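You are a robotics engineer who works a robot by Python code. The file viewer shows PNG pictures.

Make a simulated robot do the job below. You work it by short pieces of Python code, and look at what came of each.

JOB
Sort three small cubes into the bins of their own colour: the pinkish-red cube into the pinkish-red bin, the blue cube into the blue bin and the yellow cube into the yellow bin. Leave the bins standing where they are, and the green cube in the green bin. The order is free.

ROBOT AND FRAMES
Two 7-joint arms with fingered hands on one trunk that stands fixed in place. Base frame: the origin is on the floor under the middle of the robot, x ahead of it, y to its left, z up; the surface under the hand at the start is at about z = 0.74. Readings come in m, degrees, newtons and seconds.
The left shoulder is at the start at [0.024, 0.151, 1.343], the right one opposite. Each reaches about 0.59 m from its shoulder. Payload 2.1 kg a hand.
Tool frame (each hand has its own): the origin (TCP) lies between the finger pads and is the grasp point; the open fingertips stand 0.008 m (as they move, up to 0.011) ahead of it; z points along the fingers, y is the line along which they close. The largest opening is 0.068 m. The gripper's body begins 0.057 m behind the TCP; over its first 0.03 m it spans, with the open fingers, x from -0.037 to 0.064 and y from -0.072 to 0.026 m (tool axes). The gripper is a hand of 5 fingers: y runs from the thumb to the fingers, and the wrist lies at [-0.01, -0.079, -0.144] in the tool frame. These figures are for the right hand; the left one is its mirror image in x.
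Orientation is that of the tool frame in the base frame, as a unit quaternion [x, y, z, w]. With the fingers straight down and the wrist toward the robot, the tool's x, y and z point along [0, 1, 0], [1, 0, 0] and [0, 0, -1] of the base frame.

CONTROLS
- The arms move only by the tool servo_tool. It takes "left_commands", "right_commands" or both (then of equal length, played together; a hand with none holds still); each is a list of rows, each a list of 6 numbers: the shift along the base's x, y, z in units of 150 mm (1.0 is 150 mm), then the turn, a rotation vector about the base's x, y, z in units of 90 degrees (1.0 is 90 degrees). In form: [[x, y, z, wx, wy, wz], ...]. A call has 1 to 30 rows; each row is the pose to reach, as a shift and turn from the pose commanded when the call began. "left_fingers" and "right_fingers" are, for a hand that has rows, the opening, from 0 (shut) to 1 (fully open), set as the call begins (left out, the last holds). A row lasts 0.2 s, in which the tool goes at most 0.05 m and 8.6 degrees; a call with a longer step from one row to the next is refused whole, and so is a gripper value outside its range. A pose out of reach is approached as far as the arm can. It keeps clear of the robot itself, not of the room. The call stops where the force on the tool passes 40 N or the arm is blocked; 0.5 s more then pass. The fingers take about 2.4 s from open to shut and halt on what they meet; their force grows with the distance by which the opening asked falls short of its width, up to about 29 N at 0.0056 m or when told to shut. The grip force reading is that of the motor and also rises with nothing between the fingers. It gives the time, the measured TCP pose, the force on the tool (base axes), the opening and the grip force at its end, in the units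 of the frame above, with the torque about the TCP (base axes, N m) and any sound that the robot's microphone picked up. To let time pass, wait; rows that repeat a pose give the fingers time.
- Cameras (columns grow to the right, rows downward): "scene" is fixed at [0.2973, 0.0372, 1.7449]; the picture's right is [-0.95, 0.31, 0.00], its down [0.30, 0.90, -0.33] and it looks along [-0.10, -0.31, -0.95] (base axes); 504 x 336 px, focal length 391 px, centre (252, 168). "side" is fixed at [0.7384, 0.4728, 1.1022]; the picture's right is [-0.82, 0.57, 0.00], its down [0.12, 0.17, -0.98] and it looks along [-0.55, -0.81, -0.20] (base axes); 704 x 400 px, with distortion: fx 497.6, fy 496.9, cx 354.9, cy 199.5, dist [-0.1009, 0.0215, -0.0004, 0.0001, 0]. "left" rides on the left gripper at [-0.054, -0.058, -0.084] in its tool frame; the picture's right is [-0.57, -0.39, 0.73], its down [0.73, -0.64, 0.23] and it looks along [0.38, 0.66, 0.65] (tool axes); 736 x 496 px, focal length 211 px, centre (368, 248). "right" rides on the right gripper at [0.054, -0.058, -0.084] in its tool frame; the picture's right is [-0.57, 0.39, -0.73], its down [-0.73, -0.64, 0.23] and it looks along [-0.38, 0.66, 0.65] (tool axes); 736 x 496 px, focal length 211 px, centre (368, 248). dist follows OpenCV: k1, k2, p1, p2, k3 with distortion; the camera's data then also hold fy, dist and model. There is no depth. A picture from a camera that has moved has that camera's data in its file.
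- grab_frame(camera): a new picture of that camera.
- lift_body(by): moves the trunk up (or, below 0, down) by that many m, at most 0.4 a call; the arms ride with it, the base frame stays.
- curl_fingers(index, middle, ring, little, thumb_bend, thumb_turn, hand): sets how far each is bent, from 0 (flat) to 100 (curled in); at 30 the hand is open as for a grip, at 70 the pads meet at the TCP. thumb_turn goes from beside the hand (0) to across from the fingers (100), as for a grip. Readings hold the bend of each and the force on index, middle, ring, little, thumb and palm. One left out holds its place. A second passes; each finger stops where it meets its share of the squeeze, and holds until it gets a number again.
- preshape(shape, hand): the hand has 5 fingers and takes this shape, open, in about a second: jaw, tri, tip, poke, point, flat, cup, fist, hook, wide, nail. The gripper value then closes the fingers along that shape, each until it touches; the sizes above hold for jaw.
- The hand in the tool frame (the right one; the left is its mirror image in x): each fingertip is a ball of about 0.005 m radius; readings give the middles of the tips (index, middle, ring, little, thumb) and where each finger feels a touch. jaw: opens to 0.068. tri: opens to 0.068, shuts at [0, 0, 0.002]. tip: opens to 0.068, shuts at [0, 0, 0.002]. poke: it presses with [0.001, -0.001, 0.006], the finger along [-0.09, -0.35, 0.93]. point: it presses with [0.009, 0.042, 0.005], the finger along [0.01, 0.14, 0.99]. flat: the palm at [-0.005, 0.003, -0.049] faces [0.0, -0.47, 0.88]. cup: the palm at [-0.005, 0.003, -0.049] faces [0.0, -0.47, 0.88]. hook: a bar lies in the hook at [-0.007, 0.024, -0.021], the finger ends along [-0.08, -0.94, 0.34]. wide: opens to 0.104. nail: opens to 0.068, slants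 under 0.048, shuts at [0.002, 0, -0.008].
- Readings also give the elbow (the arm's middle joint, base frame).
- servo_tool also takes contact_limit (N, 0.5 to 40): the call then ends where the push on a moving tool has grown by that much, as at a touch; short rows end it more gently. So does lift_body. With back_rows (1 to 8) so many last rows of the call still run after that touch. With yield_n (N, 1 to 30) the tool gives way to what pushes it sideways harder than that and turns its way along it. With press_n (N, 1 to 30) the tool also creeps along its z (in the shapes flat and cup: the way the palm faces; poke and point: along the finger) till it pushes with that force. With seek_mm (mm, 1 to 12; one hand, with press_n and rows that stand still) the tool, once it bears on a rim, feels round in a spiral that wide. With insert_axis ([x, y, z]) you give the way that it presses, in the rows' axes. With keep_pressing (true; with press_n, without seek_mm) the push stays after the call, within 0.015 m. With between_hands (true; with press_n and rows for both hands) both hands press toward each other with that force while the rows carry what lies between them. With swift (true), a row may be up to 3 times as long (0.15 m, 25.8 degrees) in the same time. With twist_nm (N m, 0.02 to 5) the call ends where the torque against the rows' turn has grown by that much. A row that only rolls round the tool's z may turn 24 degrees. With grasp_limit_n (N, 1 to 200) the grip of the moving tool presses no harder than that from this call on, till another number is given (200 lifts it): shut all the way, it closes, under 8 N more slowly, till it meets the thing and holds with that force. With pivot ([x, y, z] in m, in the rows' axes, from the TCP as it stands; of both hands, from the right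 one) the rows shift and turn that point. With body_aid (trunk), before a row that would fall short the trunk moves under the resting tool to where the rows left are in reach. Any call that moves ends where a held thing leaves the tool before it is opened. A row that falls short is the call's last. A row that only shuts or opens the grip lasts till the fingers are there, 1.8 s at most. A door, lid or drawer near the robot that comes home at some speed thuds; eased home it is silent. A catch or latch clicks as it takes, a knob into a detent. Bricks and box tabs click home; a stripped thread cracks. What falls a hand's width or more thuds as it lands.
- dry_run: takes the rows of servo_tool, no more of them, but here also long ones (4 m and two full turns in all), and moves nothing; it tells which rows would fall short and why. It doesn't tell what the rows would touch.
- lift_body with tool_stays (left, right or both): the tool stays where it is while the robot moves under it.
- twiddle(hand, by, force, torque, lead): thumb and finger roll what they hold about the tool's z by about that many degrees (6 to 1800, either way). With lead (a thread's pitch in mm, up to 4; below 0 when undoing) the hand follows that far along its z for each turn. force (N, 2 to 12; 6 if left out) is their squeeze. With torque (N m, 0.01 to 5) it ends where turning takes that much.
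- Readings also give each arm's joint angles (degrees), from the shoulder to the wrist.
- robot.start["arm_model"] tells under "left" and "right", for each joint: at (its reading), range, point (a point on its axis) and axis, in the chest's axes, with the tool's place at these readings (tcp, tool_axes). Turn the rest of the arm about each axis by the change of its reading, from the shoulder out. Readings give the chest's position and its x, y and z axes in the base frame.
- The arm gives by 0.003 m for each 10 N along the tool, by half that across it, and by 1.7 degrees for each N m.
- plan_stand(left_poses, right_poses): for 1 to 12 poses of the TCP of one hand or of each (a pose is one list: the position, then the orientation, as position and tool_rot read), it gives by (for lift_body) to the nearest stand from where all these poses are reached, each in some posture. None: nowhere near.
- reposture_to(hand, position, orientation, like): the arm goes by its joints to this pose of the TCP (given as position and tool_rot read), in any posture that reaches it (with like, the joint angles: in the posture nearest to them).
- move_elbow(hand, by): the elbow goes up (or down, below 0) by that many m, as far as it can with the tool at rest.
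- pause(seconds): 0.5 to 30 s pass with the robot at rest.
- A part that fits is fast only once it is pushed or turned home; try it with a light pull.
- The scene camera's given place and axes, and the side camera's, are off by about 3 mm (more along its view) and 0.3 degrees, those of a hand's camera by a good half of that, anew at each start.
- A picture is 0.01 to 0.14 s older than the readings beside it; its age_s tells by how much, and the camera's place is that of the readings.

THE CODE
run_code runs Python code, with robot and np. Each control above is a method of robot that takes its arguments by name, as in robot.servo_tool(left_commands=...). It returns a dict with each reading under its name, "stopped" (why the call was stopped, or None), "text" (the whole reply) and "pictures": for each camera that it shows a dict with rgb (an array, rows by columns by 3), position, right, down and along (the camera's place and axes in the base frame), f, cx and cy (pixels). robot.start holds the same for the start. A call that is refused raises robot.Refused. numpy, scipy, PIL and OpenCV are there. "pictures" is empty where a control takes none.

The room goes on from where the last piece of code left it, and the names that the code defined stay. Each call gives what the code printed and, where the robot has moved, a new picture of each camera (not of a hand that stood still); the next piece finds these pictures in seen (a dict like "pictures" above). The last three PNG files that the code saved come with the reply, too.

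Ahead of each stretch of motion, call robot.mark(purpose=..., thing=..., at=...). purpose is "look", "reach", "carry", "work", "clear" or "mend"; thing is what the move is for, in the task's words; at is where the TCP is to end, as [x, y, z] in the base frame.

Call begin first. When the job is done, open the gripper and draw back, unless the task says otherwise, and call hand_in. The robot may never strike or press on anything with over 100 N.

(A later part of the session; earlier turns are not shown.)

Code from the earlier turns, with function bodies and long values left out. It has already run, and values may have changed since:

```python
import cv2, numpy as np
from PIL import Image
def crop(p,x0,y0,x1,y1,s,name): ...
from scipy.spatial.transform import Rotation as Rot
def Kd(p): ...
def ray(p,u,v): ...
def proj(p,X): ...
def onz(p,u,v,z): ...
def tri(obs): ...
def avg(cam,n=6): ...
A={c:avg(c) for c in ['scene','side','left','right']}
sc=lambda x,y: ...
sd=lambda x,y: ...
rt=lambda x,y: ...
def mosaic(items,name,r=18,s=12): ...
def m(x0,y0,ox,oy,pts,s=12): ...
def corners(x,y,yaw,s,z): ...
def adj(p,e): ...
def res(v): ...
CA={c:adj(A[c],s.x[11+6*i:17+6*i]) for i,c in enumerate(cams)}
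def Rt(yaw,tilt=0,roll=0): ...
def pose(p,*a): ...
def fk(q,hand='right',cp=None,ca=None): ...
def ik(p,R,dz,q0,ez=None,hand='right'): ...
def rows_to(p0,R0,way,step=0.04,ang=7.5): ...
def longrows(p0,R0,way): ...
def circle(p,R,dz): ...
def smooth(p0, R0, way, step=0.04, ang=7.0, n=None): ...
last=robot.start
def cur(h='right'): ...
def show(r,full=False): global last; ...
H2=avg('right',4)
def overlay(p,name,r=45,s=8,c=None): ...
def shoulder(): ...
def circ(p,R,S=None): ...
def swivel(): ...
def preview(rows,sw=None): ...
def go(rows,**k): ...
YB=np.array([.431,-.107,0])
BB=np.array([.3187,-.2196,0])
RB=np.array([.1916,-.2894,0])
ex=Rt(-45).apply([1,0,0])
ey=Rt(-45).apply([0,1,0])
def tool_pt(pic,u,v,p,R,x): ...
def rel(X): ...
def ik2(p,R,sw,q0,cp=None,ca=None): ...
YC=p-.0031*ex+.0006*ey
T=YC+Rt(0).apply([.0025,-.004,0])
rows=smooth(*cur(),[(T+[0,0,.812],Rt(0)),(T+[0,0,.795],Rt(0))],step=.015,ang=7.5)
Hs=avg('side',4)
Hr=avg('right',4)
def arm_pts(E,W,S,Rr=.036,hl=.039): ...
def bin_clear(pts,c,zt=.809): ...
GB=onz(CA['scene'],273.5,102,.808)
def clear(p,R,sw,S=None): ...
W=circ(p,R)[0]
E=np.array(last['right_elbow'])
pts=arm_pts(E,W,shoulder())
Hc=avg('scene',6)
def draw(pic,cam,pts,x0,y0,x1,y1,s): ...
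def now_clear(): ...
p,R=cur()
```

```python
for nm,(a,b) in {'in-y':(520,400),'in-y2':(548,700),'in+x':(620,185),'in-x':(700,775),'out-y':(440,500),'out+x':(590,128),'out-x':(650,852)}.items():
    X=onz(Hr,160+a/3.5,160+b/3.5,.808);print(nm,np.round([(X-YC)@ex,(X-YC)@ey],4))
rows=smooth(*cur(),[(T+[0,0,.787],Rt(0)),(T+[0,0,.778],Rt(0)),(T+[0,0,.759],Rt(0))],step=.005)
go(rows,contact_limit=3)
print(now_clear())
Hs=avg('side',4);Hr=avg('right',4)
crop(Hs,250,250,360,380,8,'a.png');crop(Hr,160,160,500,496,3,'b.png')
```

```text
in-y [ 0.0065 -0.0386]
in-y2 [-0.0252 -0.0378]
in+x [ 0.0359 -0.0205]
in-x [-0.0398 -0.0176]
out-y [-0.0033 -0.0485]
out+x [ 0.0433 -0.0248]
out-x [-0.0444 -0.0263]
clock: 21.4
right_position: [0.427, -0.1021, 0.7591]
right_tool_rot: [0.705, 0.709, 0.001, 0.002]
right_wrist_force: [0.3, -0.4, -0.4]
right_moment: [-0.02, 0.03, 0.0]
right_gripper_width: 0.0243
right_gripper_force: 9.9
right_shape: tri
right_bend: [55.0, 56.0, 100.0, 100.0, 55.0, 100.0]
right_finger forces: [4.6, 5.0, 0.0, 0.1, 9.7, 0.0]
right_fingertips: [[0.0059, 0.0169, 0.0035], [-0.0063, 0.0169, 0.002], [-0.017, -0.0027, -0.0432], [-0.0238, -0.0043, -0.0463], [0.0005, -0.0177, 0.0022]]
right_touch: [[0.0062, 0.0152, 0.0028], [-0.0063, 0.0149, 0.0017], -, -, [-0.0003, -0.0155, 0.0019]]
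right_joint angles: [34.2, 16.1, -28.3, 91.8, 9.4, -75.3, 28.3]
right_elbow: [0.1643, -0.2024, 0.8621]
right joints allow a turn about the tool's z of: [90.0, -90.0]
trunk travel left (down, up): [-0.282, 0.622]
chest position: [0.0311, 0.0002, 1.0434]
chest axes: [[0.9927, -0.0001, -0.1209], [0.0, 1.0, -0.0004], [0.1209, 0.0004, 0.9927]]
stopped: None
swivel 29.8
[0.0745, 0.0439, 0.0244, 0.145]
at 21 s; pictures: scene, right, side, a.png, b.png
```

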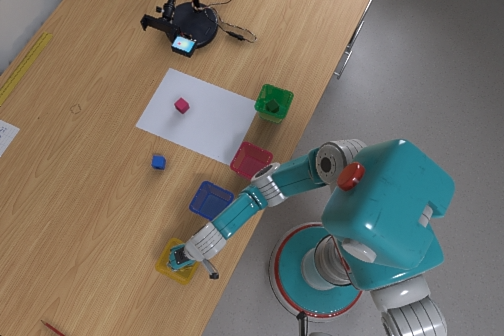

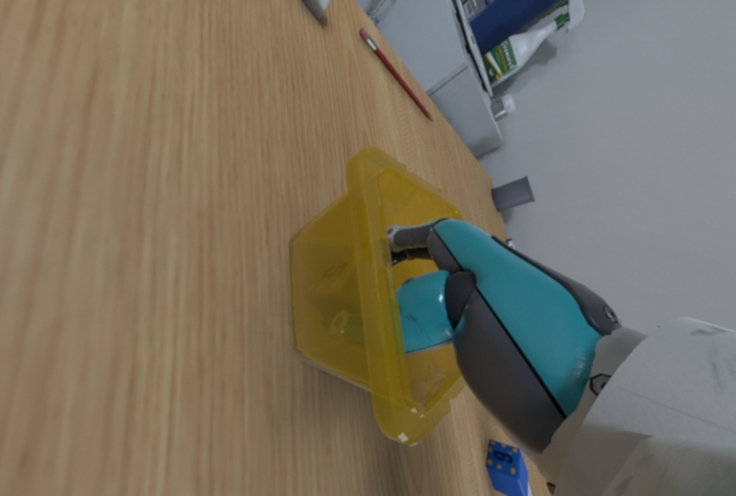

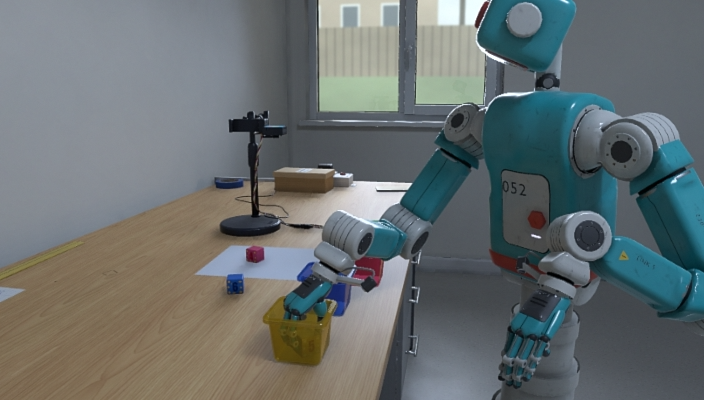

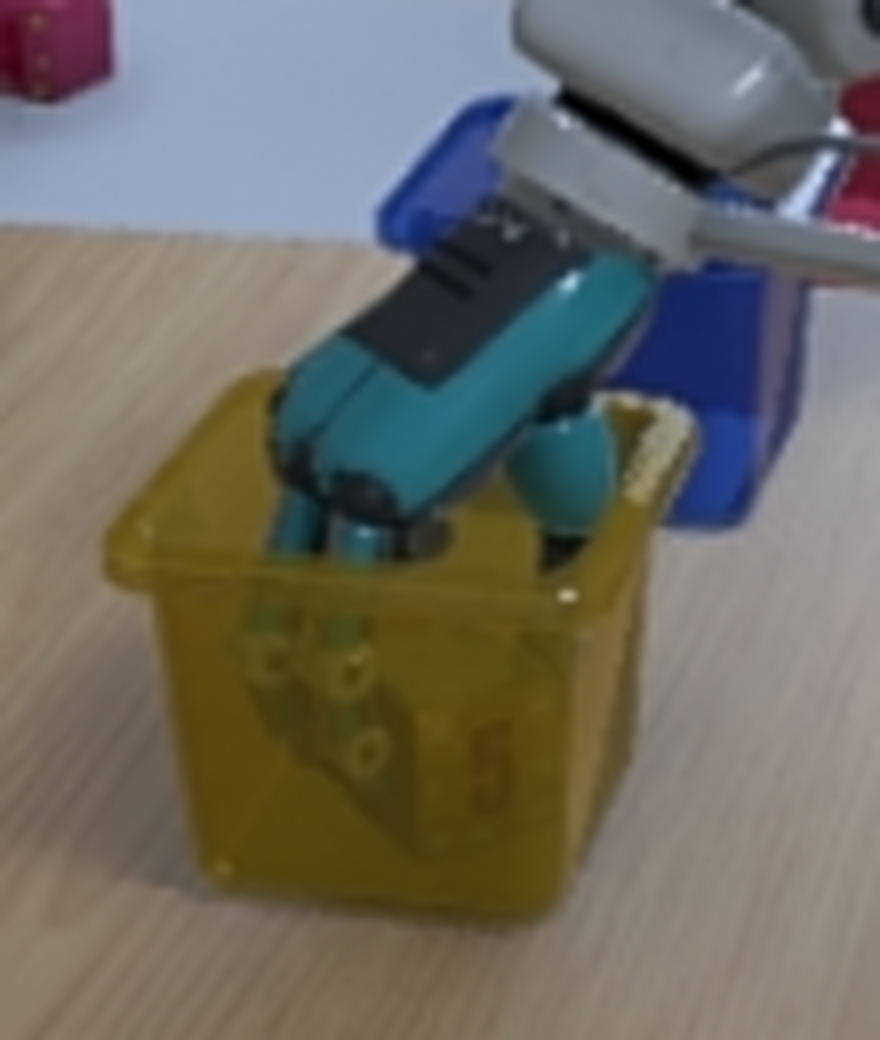

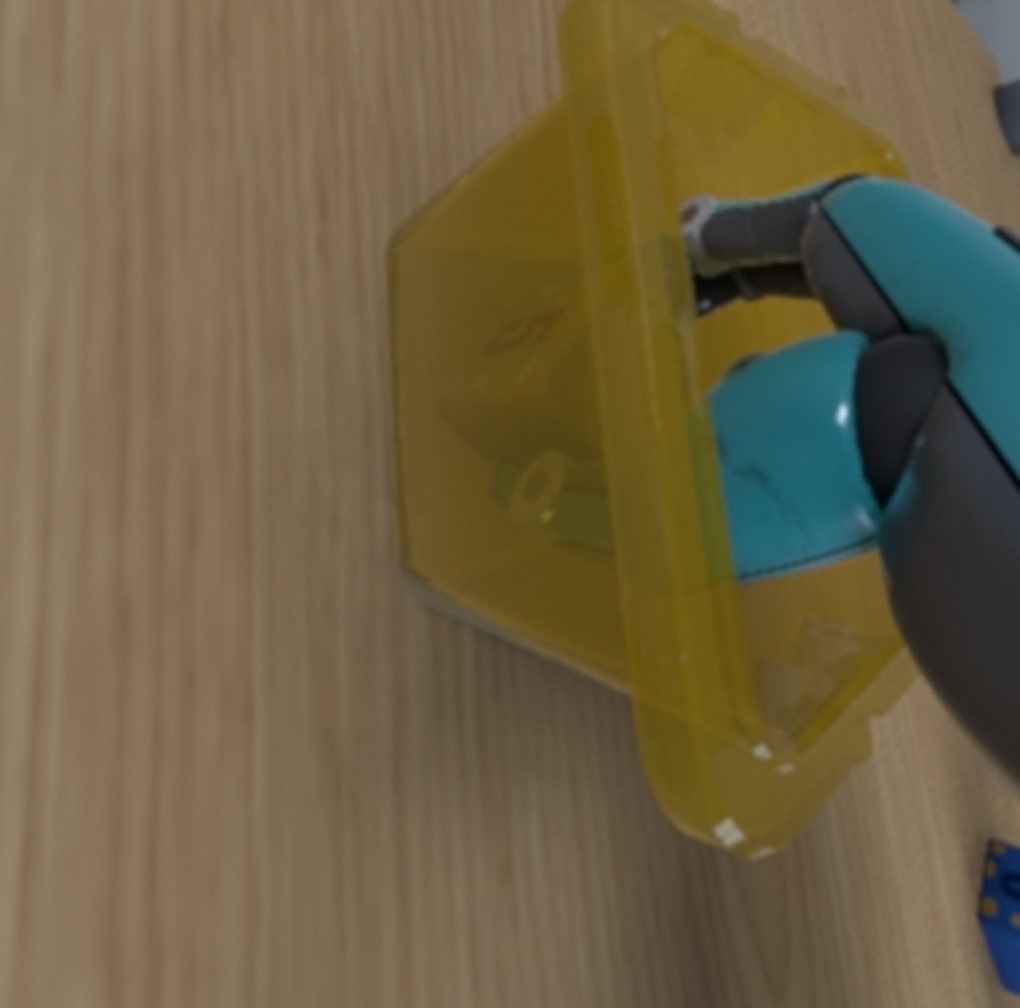

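```python
p,R=cur()
robot.mark(purpose='clear',thing='yellow cube',at=[float(p[0]),float(p[1]),.822])
show(robot.servo_tool(right_commands=[[0]*6],right_fingers=0.55))
if max(last['right_finger forces'])<0.6:
    go(smooth(*cur(),[(T+[0.001,0,.822],Rt(0))],step=.022))
    crop(avg('side',3),250,250,360,380,8,'a.png')
```

```text
clock: 22.3
right_position: [0.4268, -0.1024, 0.7594]
right_tool_rot: [0.705, 0.709, 0.001, 0.002]
right_wrist_force: [0.0, 0.0, -0.4]
right_mean force: [0.12, -0.02, -0.27]
right_moment: [0.02, 0.01, 0.01]
right_gripper_width: 0.037
right_gripper_force: 0.2
right_shape: tri
right_bend: [48.0, 48.0, 98.0, 99.0, 50.0, 100.0]
right_finger forces: [0.1, 0.0, 0.0, 0.1, 0.0, 0.0]
right_fingertips: [[0.0064, 0.0232, 0.0024], [-0.0062, 0.0234, 0.0018], [-0.0168, -0.0056, -0.0406], [-0.0247, -0.005, -0.0432], [-0.0002, -0.0239, 0.0018]]
right_joint angles: [34.2, 16.1, -28.3, 91.9, 9.5, -75.3, 28.3]
right_elbow: [0.1643, -0.2024, 0.8621]
right joints allow a turn about the tool's z of: [90.0, -90.0]
trunk travel left (down, up): [-0.282, 0.622]
chest position: [0.0311, 0.0001, 1.0434]
chest axes: [[0.9927, -0.0001, -0.1209], [0.0, 1.0, -0.0004], [0.1209, 0.0004, 0.9927]]
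stopped: None
clock: 23.8
right_position: [0.4278, -0.1037, 0.8227]
right_tool_rot: [0.708, 0.706, -0.001, -0.002]
right_wrist_force: [-0.9, 0.5, -1.1]
right_moment: [-0.03, 0.01, 0.04]
right_gripper_width: 0.0374
right_gripper_force: 0.1
right_shape: tri
right_bend: [48.0, 49.0, 95.0, 97.0, 48.0, 100.0]
right_finger forces: [0.0, 0.0, 0.0, 0.1, 0.0, 0.1]
right_fingertips: [[0.0064, 0.0232, 0.0024], [-0.0062, 0.0234, 0.0018], [-0.0169, -0.0051, -0.0371], [-0.0245, -0.0062, -0.0411], [-0.0011, -0.0242, 0.0029]]
right_joint angles: [41.0, 16.1, -25.8, 99.9, 13.1, -90.2, 27.6]
right_elbow: [0.1892, -0.2024, 0.875]
right joints allow a turn about the tool's z of: [100.0, -100.0]
trunk travel left (down, up): [-0.282, 0.622]
chest position: [0.0312, 0.0002, 1.0434]
chest axes: [[0.9927, -0.0001, -0.121], [0.0, 1.0, -0.0004], [0.121, 0.0004, 0.9927]]
stopped: None
swivel 28.2
at 24 s; pictures: scene, right, side, a.png
```

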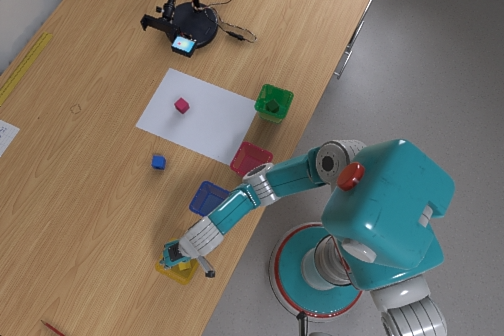

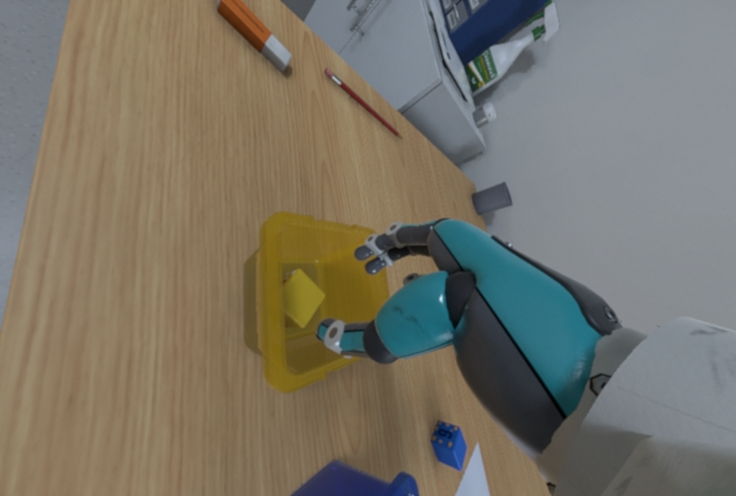

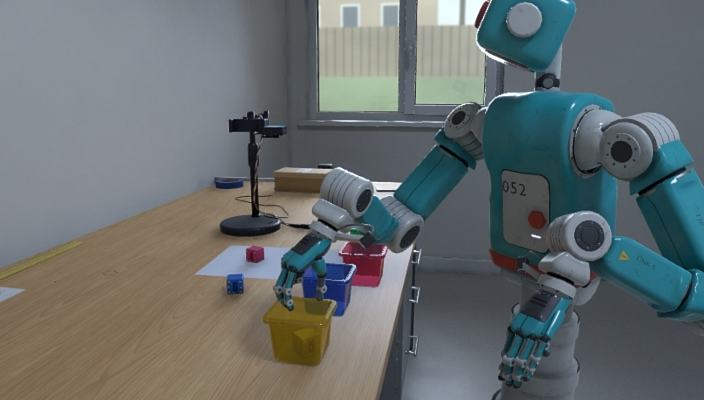

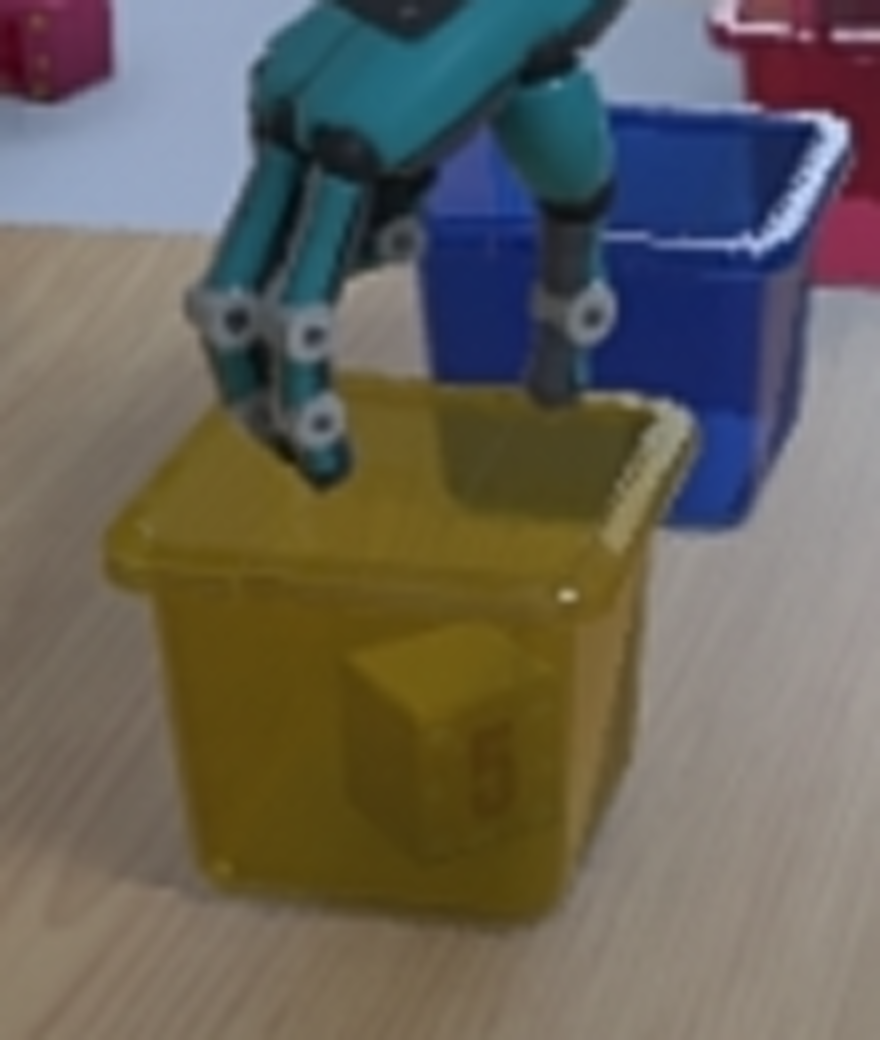

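```python
def path_clear(rows,sws=(15,30,45,60)):
    p0,R0=cur()
    for w in rows:
        p=p0+.15*np.array(w[:3]);R=Rot.from_rotvec(np.array(w[3:])*np.pi/2)*R0
        print(p.round(3),'W',circ(p,R)[0].round(3),round(circ(p,R)[1],3),[min(clear(p,R,sw)[1]) for sw in sws])
Hr=avg('right',4)
Image.fromarray(np.hstack([overlay(Hr,'blue',35,7),overlay(H2,'blue',35,7),overlay(H2,'red',35,7)])).save('a.png')
p,R=cur();G=np.array([.4240,-.3843,.758]);RG=Rt(-23.5)
rows=smooth(p,R,[(p+[.005,-.015,.016],Rt(-1)),((.45,-.25,.835),Rt(-12)),(G+[0,0,.065],RG),(G+[0,0,.02],RG),(G,RG)],step=.032)
path_clear(rows);print(robot.dry_run(right_commands=rows)['text'])
```

```text
blue origin 412 408 scale 7
blue origin 336 336 scale 7
red origin 424 382 scale 7
[ 0.431 -0.117  0.831] W [ 0.352 -0.126  0.975] 0.312 [0.0313, 0.0338, 0.043, 0.0729]
[ 0.436 -0.148  0.836] W [ 0.357 -0.153  0.98 ] 0.314 [0.0331, 0.0316, 0.0466, 0.0763]
[ 0.441 -0.179  0.837] W [ 0.361 -0.181  0.981] 0.32 [0.0324, 0.0296, 0.0492, 0.0783]
[ 0.444 -0.211  0.836] W [ 0.364 -0.209  0.98 ] 0.327 [0.0329, 0.0315, 0.0516, 0.08]
[ 0.445 -0.242  0.834] W [ 0.365 -0.237  0.978] 0.335 [0.0337, 0.0347, 0.0541, 0.0816]
[ 0.443 -0.274  0.832] W [ 0.364 -0.265  0.976] 0.342 [0.0349, 0.0379, 0.0567, 0.0831]
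[ 0.439 -0.306  0.83 ] W [ 0.361 -0.292  0.974] 0.35 [0.035, 0.0414, 0.0593, 0.0846]
[ 0.433 -0.337  0.827] W [ 0.355 -0.32   0.971] 0.358 [0.0384, 0.0452, 0.0622, 0.0867]
[ 0.427 -0.367  0.819] W [ 0.35  -0.347  0.963] 0.369 [0.0436, 0.0496, 0.0649, 0.088]
[ 0.424 -0.384  0.796] W [ 0.348 -0.362  0.94 ] 0.381 [0.0435, 0.0482, 0.0617, 0.0817]
[ 0.424 -0.384  0.771] W [ 0.348 -0.362  0.915] 0.389 [0.0398, 0.0434, 0.055, 0.0725]
[ 0.424 -0.384  0.758] W [ 0.348 -0.362  0.902] 0.393 [0.0387, 0.0419, 0.0522, 0.0659]
every row is in reach
right fingertips at the last pose, as now bent (base frame): [[0.447, -0.388, 0.754], [0.442, -0.399, 0.755], [0.412, -0.398, 0.794], [0.408, -0.404, 0.798], [0.401, -0.376, 0.755]]
at 24 s; pictures: scene, side, a.png
```

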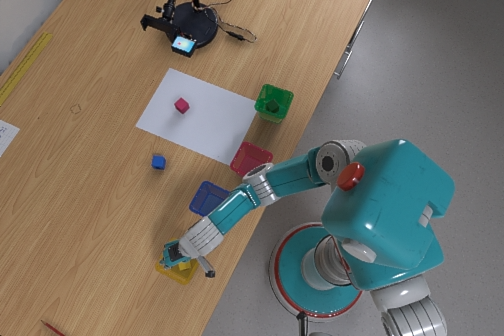

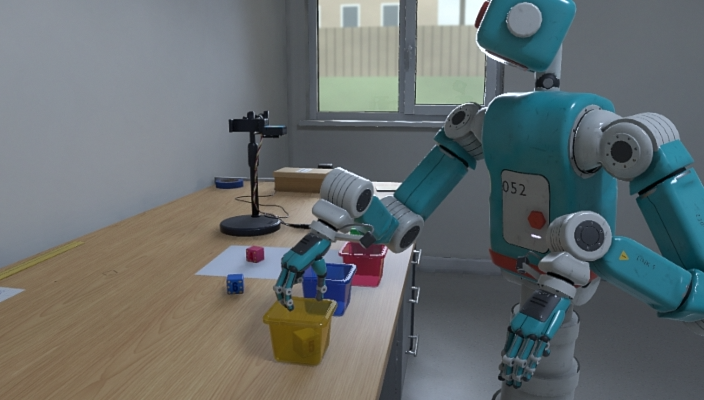

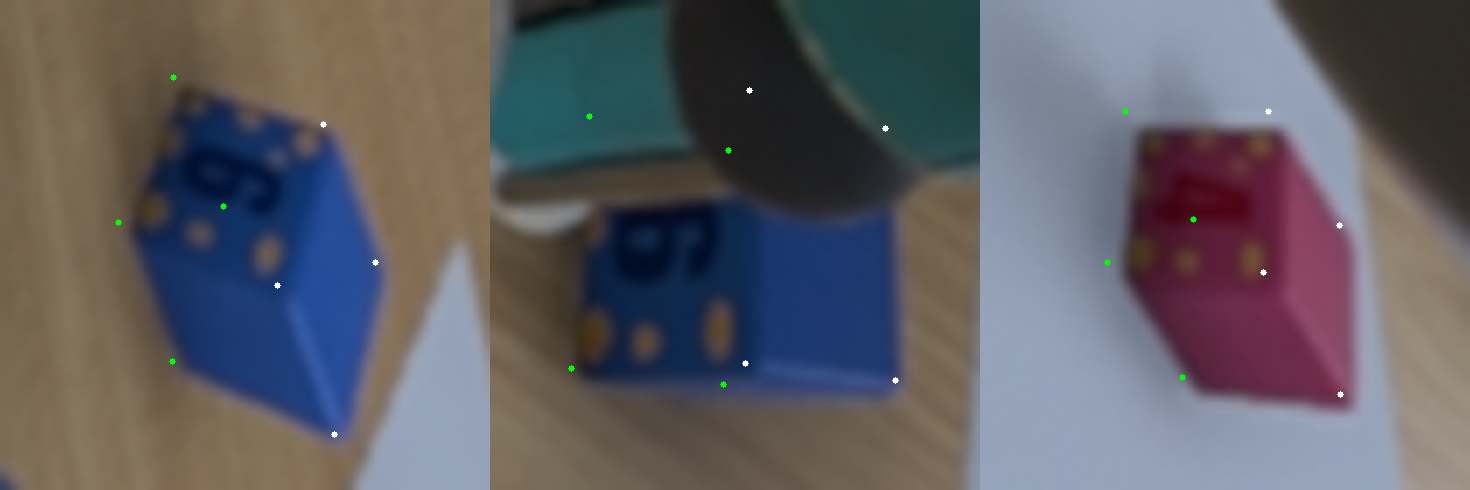

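```python
G=np.array([.4234,-.3845,.758])
rows=smooth(p,R,[(p+[.005,-.015,.016],Rt(-1)),((.45,-.25,.835),Rt(-12)),(G+[0,0,.07],RG),(G+[0,0,.025],RG),(G,RG)],step=.030)
robot.mark(purpose='reach',thing='blue cube',at=G.tolist())
go(rows,right_fingers=.76)
print(now_clear())
Hr=avg('right',4)
Image.fromarray(np.hstack([overlay(Hr,'blue',70,5),overlay(Hr,'red',70,5)])).save('a.png')
crop(avg('side',3),190,200,300,320,8,'b.png')
```

```text
clock: 27.7
right_position: [0.4233, -0.3846, 0.7572]
right_tool_rot: [0.836, 0.549, 0.002, 0.004]
right_wrist_force: [0.1, 0.3, 0.3]
right_moment: [0.0, 0.01, 0.04]
right_gripper_width: 0.0516
right_gripper_force: 0.1
right_shape: tri
right_bend: [40.0, 40.0, 95.0, 97.0, 40.0, 99.0]
right_finger forces: [0.0, 0.1, 0.0, 0.0, 0.0, 0.0]
right_fingertips: [[0.0061, 0.0295, 0.0031], [-0.0058, 0.0308, 0.002], [-0.0169, -0.0051, -0.0371], [-0.0245, -0.0062, -0.0411], [0.0, -0.0314, 0.0032]]
right_joint angles: [36.8, 38.1, 0.1, 59.9, 28.7, -57.9, 6.2]
right_elbow: [0.1537, -0.2894, 0.9032]
right joints allow a turn about the tool's z of: [70.0, -30.0]
trunk travel left (down, up): [-0.282, 0.622]
chest position: [0.0304, 0.0001, 1.0422]
chest axes: [[0.9927, 0.0001, -0.1208], [0.0, 1.0, 0.0007], [0.1208, -0.0007, 0.9927]]
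stopped: None
swivel 37.7
[0.2069, 0.0814, 0.0406, 0.0999]
blue origin 277 215 scale 5
red origin 397 408 scale 5
at 28 s; pictures: scene, right, side, a.png, b.png
```

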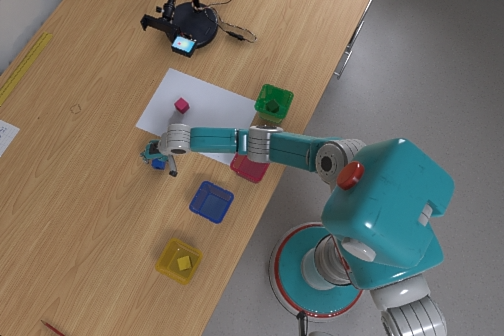

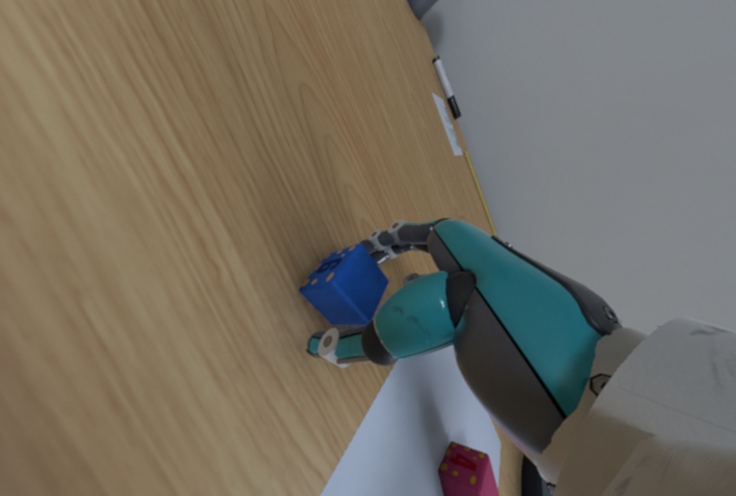

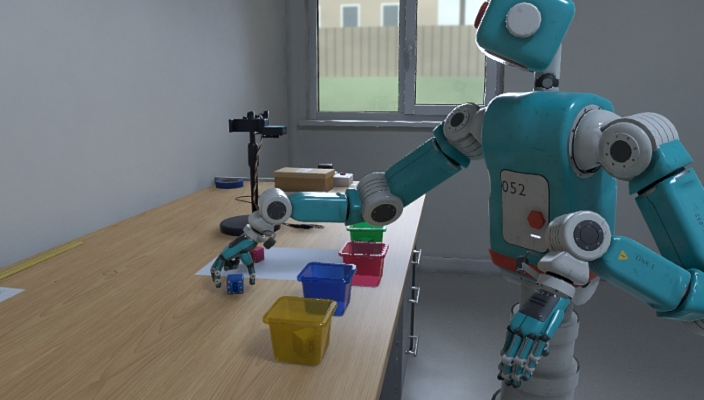

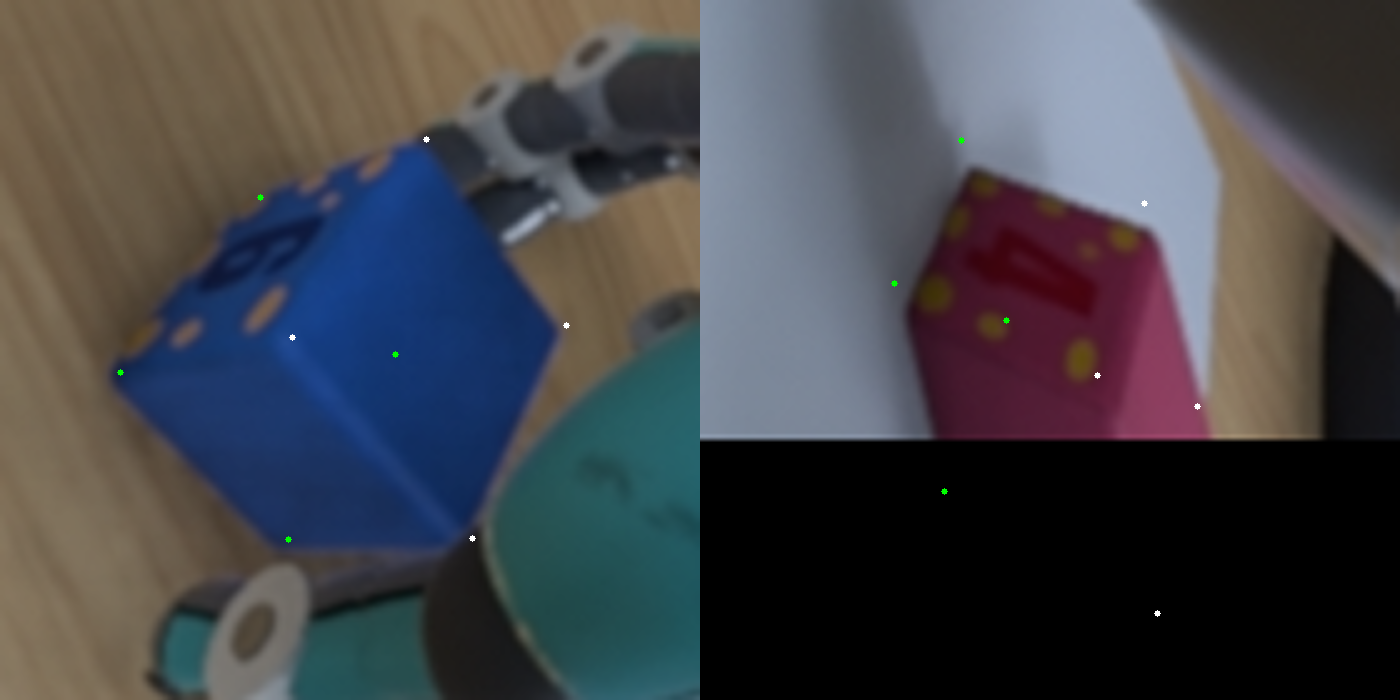

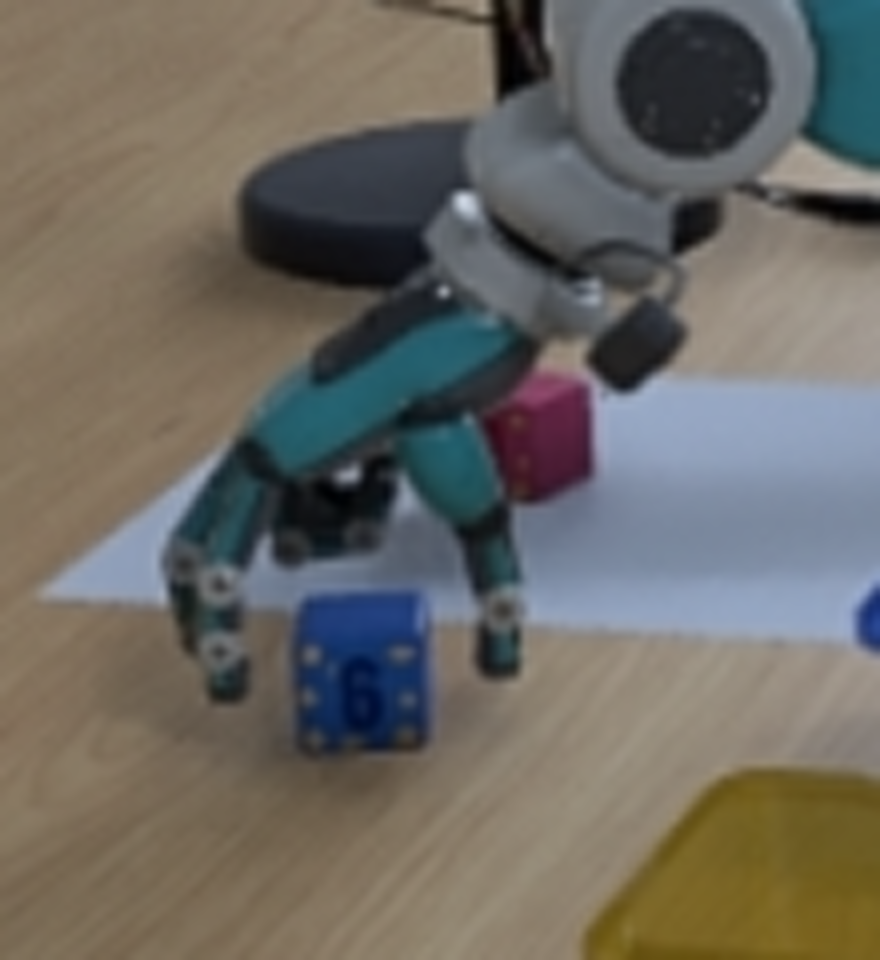

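```python
H3=Hr
show(robot.servo_tool(right_commands=[[0]*6],right_fingers=0,grasp_limit_n=10))
p,R=cur();zg=p[2]
BC=BB+(YC-YB);T=BC+Rt(0).apply([.002,-.004,0]);print(T)
rows=smooth(p,R,[(p+[0,0,.085],RG),(T+[.022,-.035,.858],Rt(-2)),(T+[0,0,.85],Rt(0)),(T+[0,0,.826],Rt(0))],step=.03)
path_clear(rows)
print(robot.dry_run(right_commands=rows+longrows(p,R,[(T+[0,0,.759],Rt(0))]))['text'])
```

```text
clock: 29.6
right_position: [0.4231, -0.3844, 0.7571]
right_tool_rot: [0.836, 0.549, 0.002, 0.004]
right_wrist_force: [0.9, -0.6, 0.1]
right_mean force: [-0.13, 0.08, -0.12]
right_moment: [-0.01, -0.01, 0.02]
right_gripper_width: 0.023
right_gripper_force: 10.3
right_shape: tri
right_bend: [56.0, 57.0, 98.0, 100.0, 53.0, 100.0]
right_finger forces: [5.4, 4.5, 0.0, 0.1, 9.8, 0.1]
right_fingertips: [[0.0063, 0.016, 0.0026], [-0.0056, 0.0167, 0.0032], [-0.0164, -0.0041, -0.0399], [-0.023, -0.0047, -0.0437], [-0.0001, -0.0188, 0.0024]]
right_touch: [[0.0064, 0.0139, 0.0031], [-0.0059, 0.0137, 0.003], -, -, [0.0007, -0.016, 0.0024]]
right_joint angles: [36.7, 38.1, 0.1, 60.0, 28.7, -57.9, 6.2]
right_elbow: [0.1537, -0.2894, 0.9032]
right joints allow a turn about the tool's z of: [70.0, -30.0]
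trunk travel left (down, up): [-0.282, 0.622]
chest position: [0.0304, 0.0001, 1.0422]
chest axes: [[0.9927, 0.0001, -0.1208], [0.0, 1.0, 0.0007], [0.1208, -0.0007, 0.9927]]
stopped: None
[ 0.31453223 -0.2166163   0.        ]
[ 0.423 -0.384  0.771] W [ 0.345 -0.361  0.915] 0.387 [0.037, 0.0409, 0.0528, 0.0709]
[ 0.42  -0.379  0.799] W [ 0.342 -0.358  0.943] 0.374 [0.0375, 0.0429, 0.0574, 0.0799]
[ 0.412 -0.367  0.824] W [ 0.334 -0.349  0.967] 0.357 [0.0349, 0.0419, 0.06, 0.0878]
[ 0.4   -0.348  0.841] W [ 0.321 -0.334  0.984] 0.335 [0.0284, 0.0368, 0.0585, 0.0926]
[ 0.385 -0.326  0.849] W [ 0.306 -0.316  0.993] 0.311 [0.0202, 0.0287, 0.0552, 0.0872]
[ 0.369 -0.302  0.852] W [ 0.29  -0.298  0.996] 0.288 [0.0155, 0.0216, 0.0515, 0.0814]
[ 0.354 -0.278  0.854] W [ 0.274 -0.279  0.998] 0.265 [0.0163, 0.017, 0.0484, 0.077]
[ 0.339 -0.254  0.855] W [ 0.259 -0.26   0.999] 0.242 [0.0179, 0.0163, 0.0457, 0.0734]
[ 0.323 -0.231  0.853] W [ 0.244 -0.24   0.997] 0.221 [0.0214, 0.0209, 0.0426, 0.0694]
[ 0.315 -0.218  0.837] W [ 0.236 -0.228  0.981] 0.213 [0.0297, 0.0305, 0.0406, 0.0636]
[ 0.315 -0.217  0.826] W [ 0.236 -0.227  0.97 ] 0.215 [0.0365, 0.0372, 0.0418, 0.0617]
every row is in reach
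right fingertips at the last pose, as now bent (base frame): [[0.33, -0.211, 0.756], [0.33, -0.223, 0.756], [0.309, -0.234, 0.799], [0.308, -0.24, 0.803], [0.295, -0.217, 0.757]]
at 30 s; pictures: scene, right, side
```

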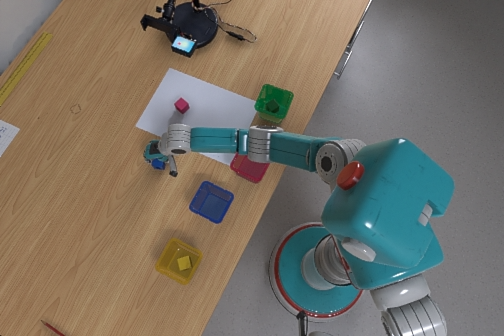

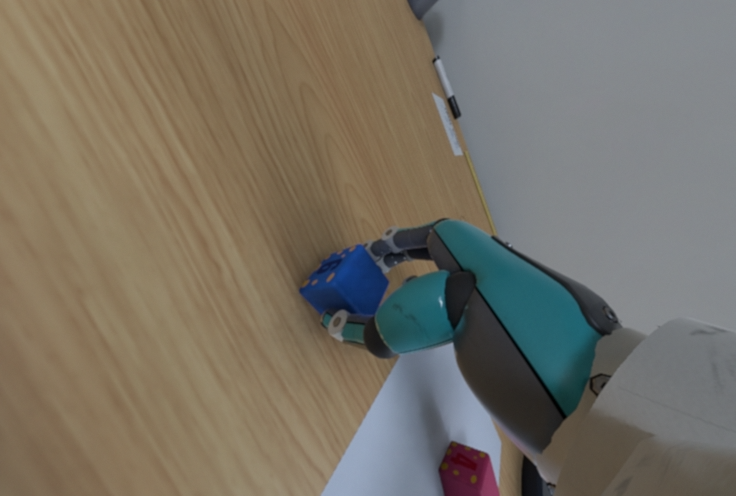

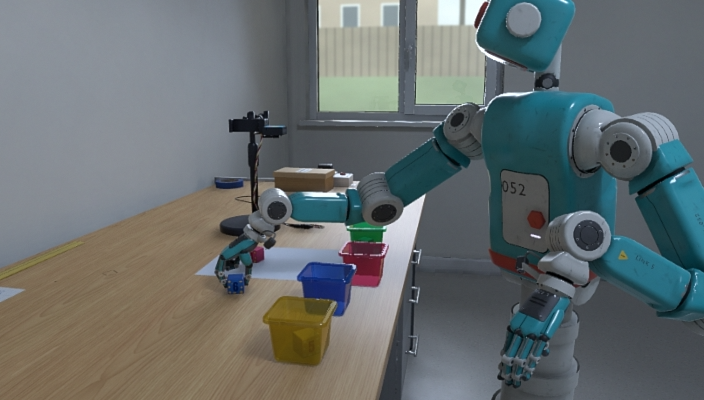

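```python
robot.mark(purpose='carry',thing='blue cube',at=[float(T[0]),float(T[1]),.7595])
rows=smooth(p,R,[(p+[0,0,.08],RG),(T+[.022,-.035,.853],Rt(-2)),(T+[0,0,.846],Rt(0)),(T+[0,0,.818],Rt(0))],step=.028)
go(rows);print(now_clear())
def rim(c,yaw=-45,hx=.0375,hy=.038,z=.808):
    a=Rt(yaw).apply([1,0,0]);b=Rt(yaw).apply([0,1,0]);o=[]
    for t in np.linspace(-.8,.8,9):
        for s_ in(-1,1):o+= [c+s_*hx*a+t*hy*b,c+t*hx*a+s_*hy*b]
    o=np.array(o);o[:,2]=z;return o
Hr=avg('right',4);Hs=avg('side',3)
Image.fromarray(draw(Hr,Hr,rim(BC),180,160,460,440,3.5)).save('a.png')
Image.fromarray(draw(Hs,CA['side'],rim(BC),280,190,440,330,6)).save('b.png')
```

```text
clock: 33.1
right_position: [0.3142, -0.2175, 0.8195]
right_tool_rot: [0.708, 0.706, -0.002, -0.002]
right_wrist_force: [0.1, 1.4, -0.2]
right_moment: [0.01, 0.0, 0.02]
right_gripper_width: 0.0228
right_gripper_force: 10.3
right_shape: tri
right_bend: [57.0, 57.0, 100.0, 100.0, 54.0, 100.0]
right_finger forces: [4.6, 5.1, 0.0, 0.1, 9.8, 0.0]
right_fingertips: [[0.0054, 0.0162, 0.0028], [-0.0056, 0.0167, 0.0032], [-0.0163, -0.003, -0.043], [-0.0243, -0.0043, -0.0469], [-0.0001, -0.0188, 0.0024]]
right_touch: [[0.006, 0.0129, 0.0033], [-0.0059, 0.0127, 0.003], -, -, [-0.0004, -0.017, 0.0025]]
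right_joint angles: [4.0, 38.6, 5.0, 132.7, 32.1, -88.5, 22.1]
right_elbow: [0.0644, -0.2887, 0.8742]
right joints allow a turn about the tool's z of: [120.0, -220.0]
trunk travel left (down, up): [-0.282, 0.622]
chest position: [0.0305, -0.0, 1.0419]
chest axes: [[0.9928, 0.0, -0.1201], [0.0, 1.0, 0.0003], [0.1201, -0.0003, 0.9928]]
stopped: None
swivel 43.1
[0.2198, 0.1064, 0.043, 0.0657]
at 33 s; pictures: scene, right, side, a.png, b.png
```

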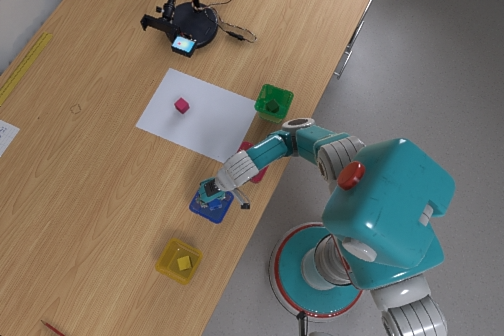

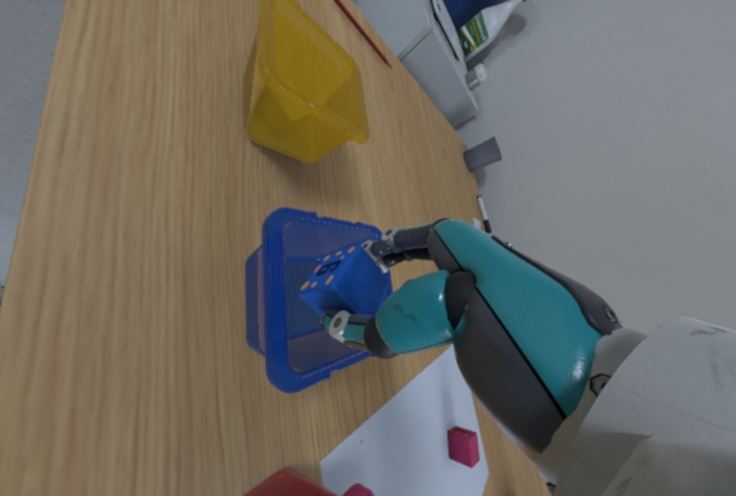

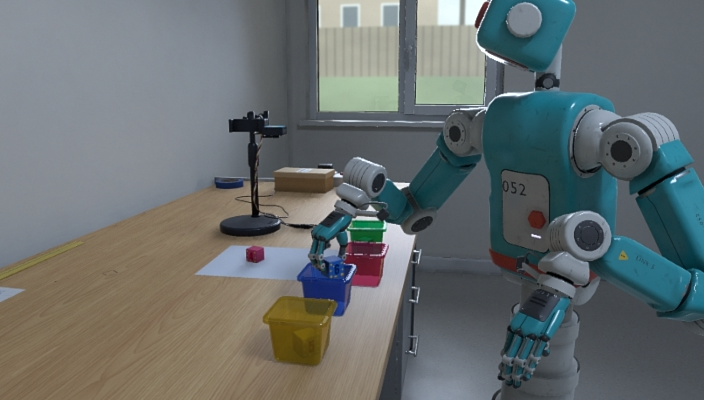

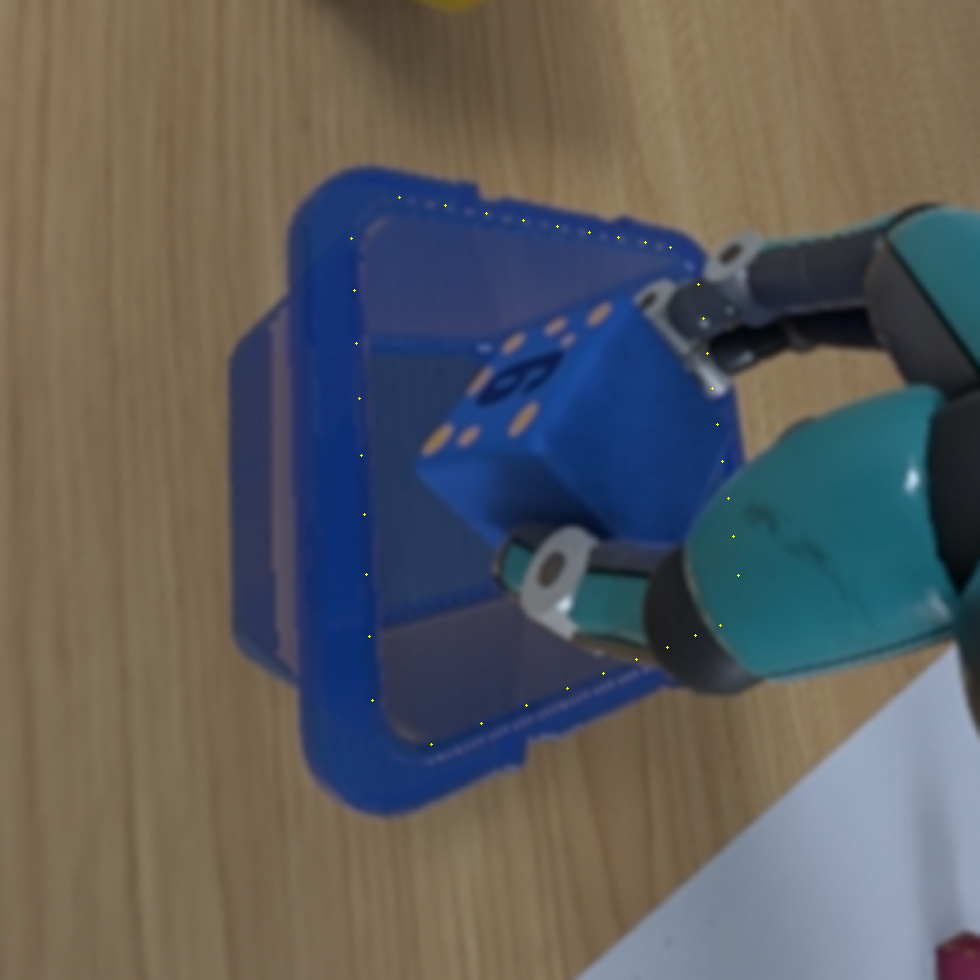

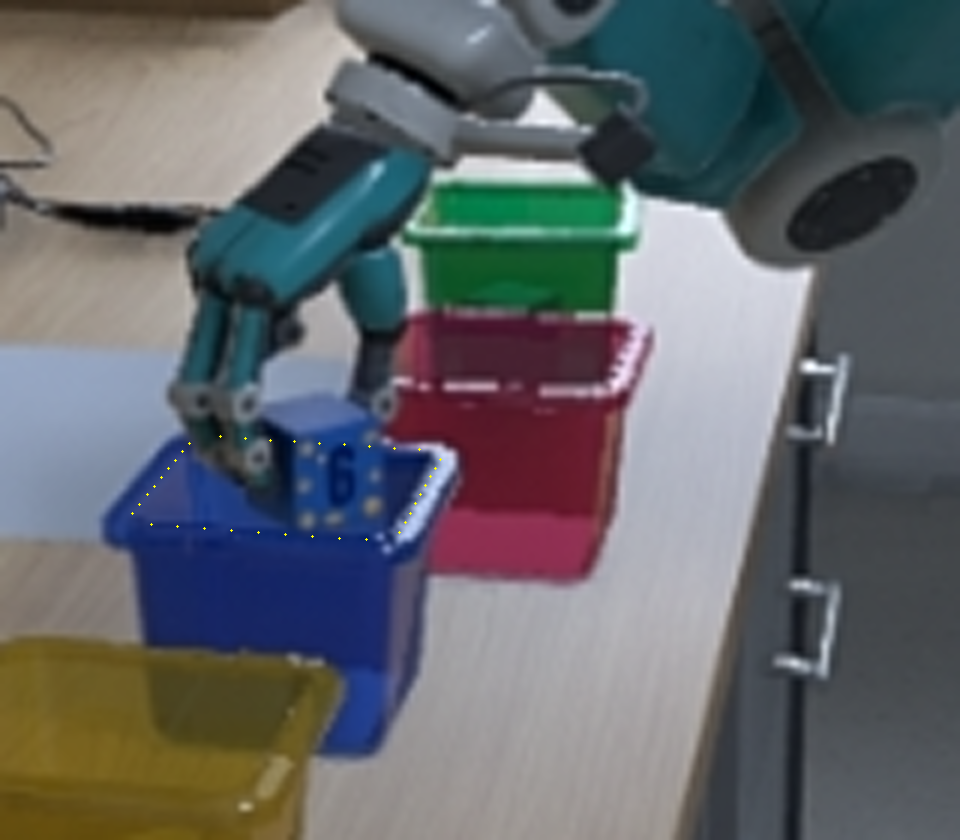

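```python
T=T+[-.0003,-.0007,0]
rows=smooth(*cur(),[(T+[0,0,.7595],Rt(0))],step=.006)
go(rows,contact_limit=3);print(now_clear())
crop(avg('side',2),280,190,440,330,6,'a.png')
if cur()[0][2]<.763:
    robot.mark(purpose='clear',thing='blue cube',at=[float(T[0]),float(T[1]),.822])
    show(robot.servo_tool(right_commands=[[0]*6],right_fingers=0.55))
    if max(last['right_finger forces'])<0.6:
        go(smooth(*cur(),[(T+[0.0005,0,.822],Rt(0))],step=.022))
        crop(avg('side',3),280,190,440,330,6,'b.png')
```

```text
clock: 36.0
right_position: [0.3142, -0.216, 0.7591]
right_tool_rot: [0.705, 0.709, -0.001, 0.002]
right_wrist_force: [-0.1, -0.2, 0.0]
right_moment: [-0.02, 0.01, 0.02]
right_gripper_width: 0.0224
right_gripper_force: 9.7
right_shape: tri
right_bend: [57.0, 57.0, 100.0, 100.0, 54.0, 100.0]
right_finger forces: [4.6, 5.1, 0.1, 0.0, 9.8, 0.1]
right_fingertips: [[0.0054, 0.0162, 0.0028], [-0.0056, 0.0167, 0.0032], [-0.0163, -0.003, -0.043], [-0.0243, -0.0043, -0.0469], [-0.0001, -0.0188, 0.0024]]
right_touch: [[0.0057, 0.0131, 0.0032], [-0.0069, 0.013, 0.0028], -, -, [-0.0002, -0.0176, 0.002]]
right_joint angles: [-3.0, 34.6, 1.0, 123.8, 24.7, -73.1, 18.1]
right_elbow: [0.0416, -0.2779, 0.8626]
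right joints allow a turn about the tool's z of: [230.0, -210.0]
trunk travel left (down, up): [-0.282, 0.622]
chest position: [0.0303, -0.0, 1.0419]
chest axes: [[0.9928, 0.0, -0.12], [0.0, 1.0, 0.0003], [0.12, -0.0003, 0.9928]]
stopped: None
swivel 44.8
[0.2118, 0.0706, 0.0293, 0.0659]
clock: 37.3
right_position: [0.3148, -0.2164, 0.7594]
right_tool_rot: [0.705, 0.709, -0.001, 0.001]
right_wrist_force: [0.5, 0.0, 0.4]
right_mean force: [-0.02, 0.08, -0.11]
right_moment: [0.0, 0.02, -0.02]
right_gripper_width: 0.0381
right_gripper_force: 0.0
right_shape: tri
right_bend: [48.0, 48.0, 97.0, 98.0, 47.0, 100.0]
right_finger forces: [0.0, 0.0, 0.0, 0.1, 0.0, 0.0]
right_fingertips: [[0.0064, 0.0232, 0.0031], [-0.0059, 0.0231, 0.0028], [-0.0156, -0.004, -0.0379], [-0.023, -0.0044, -0.0413], [-0.0002, -0.0244, 0.0023]]
right_joint angles: [-3.0, 34.5, 0.9, 123.7, 24.6, -73.1, 18.1]
right_elbow: [0.0426, -0.2736, 0.8607]
right joints allow a turn about the tool's z of: [230.0, -210.0]
trunk travel left (down, up): [-0.282, 0.622]
chest position: [0.0303, -0.0, 1.0419]
chest axes: [[0.9928, 0.0, -0.12], [0.0, 1.0, 0.0003], [0.12, -0.0003, 0.9928]]
stopped: None
clock: 38.8
right_position: [0.3158, -0.2168, 0.8211]
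right_tool_rot: [0.708, 0.706, -0.001, 0.001]
right_wrist_force: [0.1, 0.0, -0.3]
right_moment: [0.01, -0.03, 0.0]
right_gripper_width: 0.0381
right_gripper_force: 0.1
right_shape: tri
right_bend: [48.0, 48.0, 95.0, 96.0, 47.0, 100.0]
right_finger forces: [0.1, 0.1, 0.1, 0.0, 0.1, 0.1]
right_fingertips: [[0.0064, 0.0232, 0.0031], [-0.0059, 0.0231, 0.0028], [-0.0154, -0.004, -0.0372], [-0.0239, -0.0049, -0.0411], [-0.0002, -0.0244, 0.0023]]
right_joint angles: [4.6, 38.9, 4.7, 132.9, 32.2, -88.9, 22.4]
right_elbow: [0.0667, -0.2892, 0.8677]
right joints allow a turn about the tool's z of: [40.0, -220.0]
trunk travel left (down, up): [-0.282, 0.622]
chest position: [0.0305, -0.0, 1.0419]
chest axes: [[0.9928, 0.0, -0.1201], [0.0, 1.0, 0.0003], [0.1201, -0.0003, 0.9928]]
stopped: None
swivel 41.7
at 39 s; pictures: scene, right, side, a.png, b.png
```

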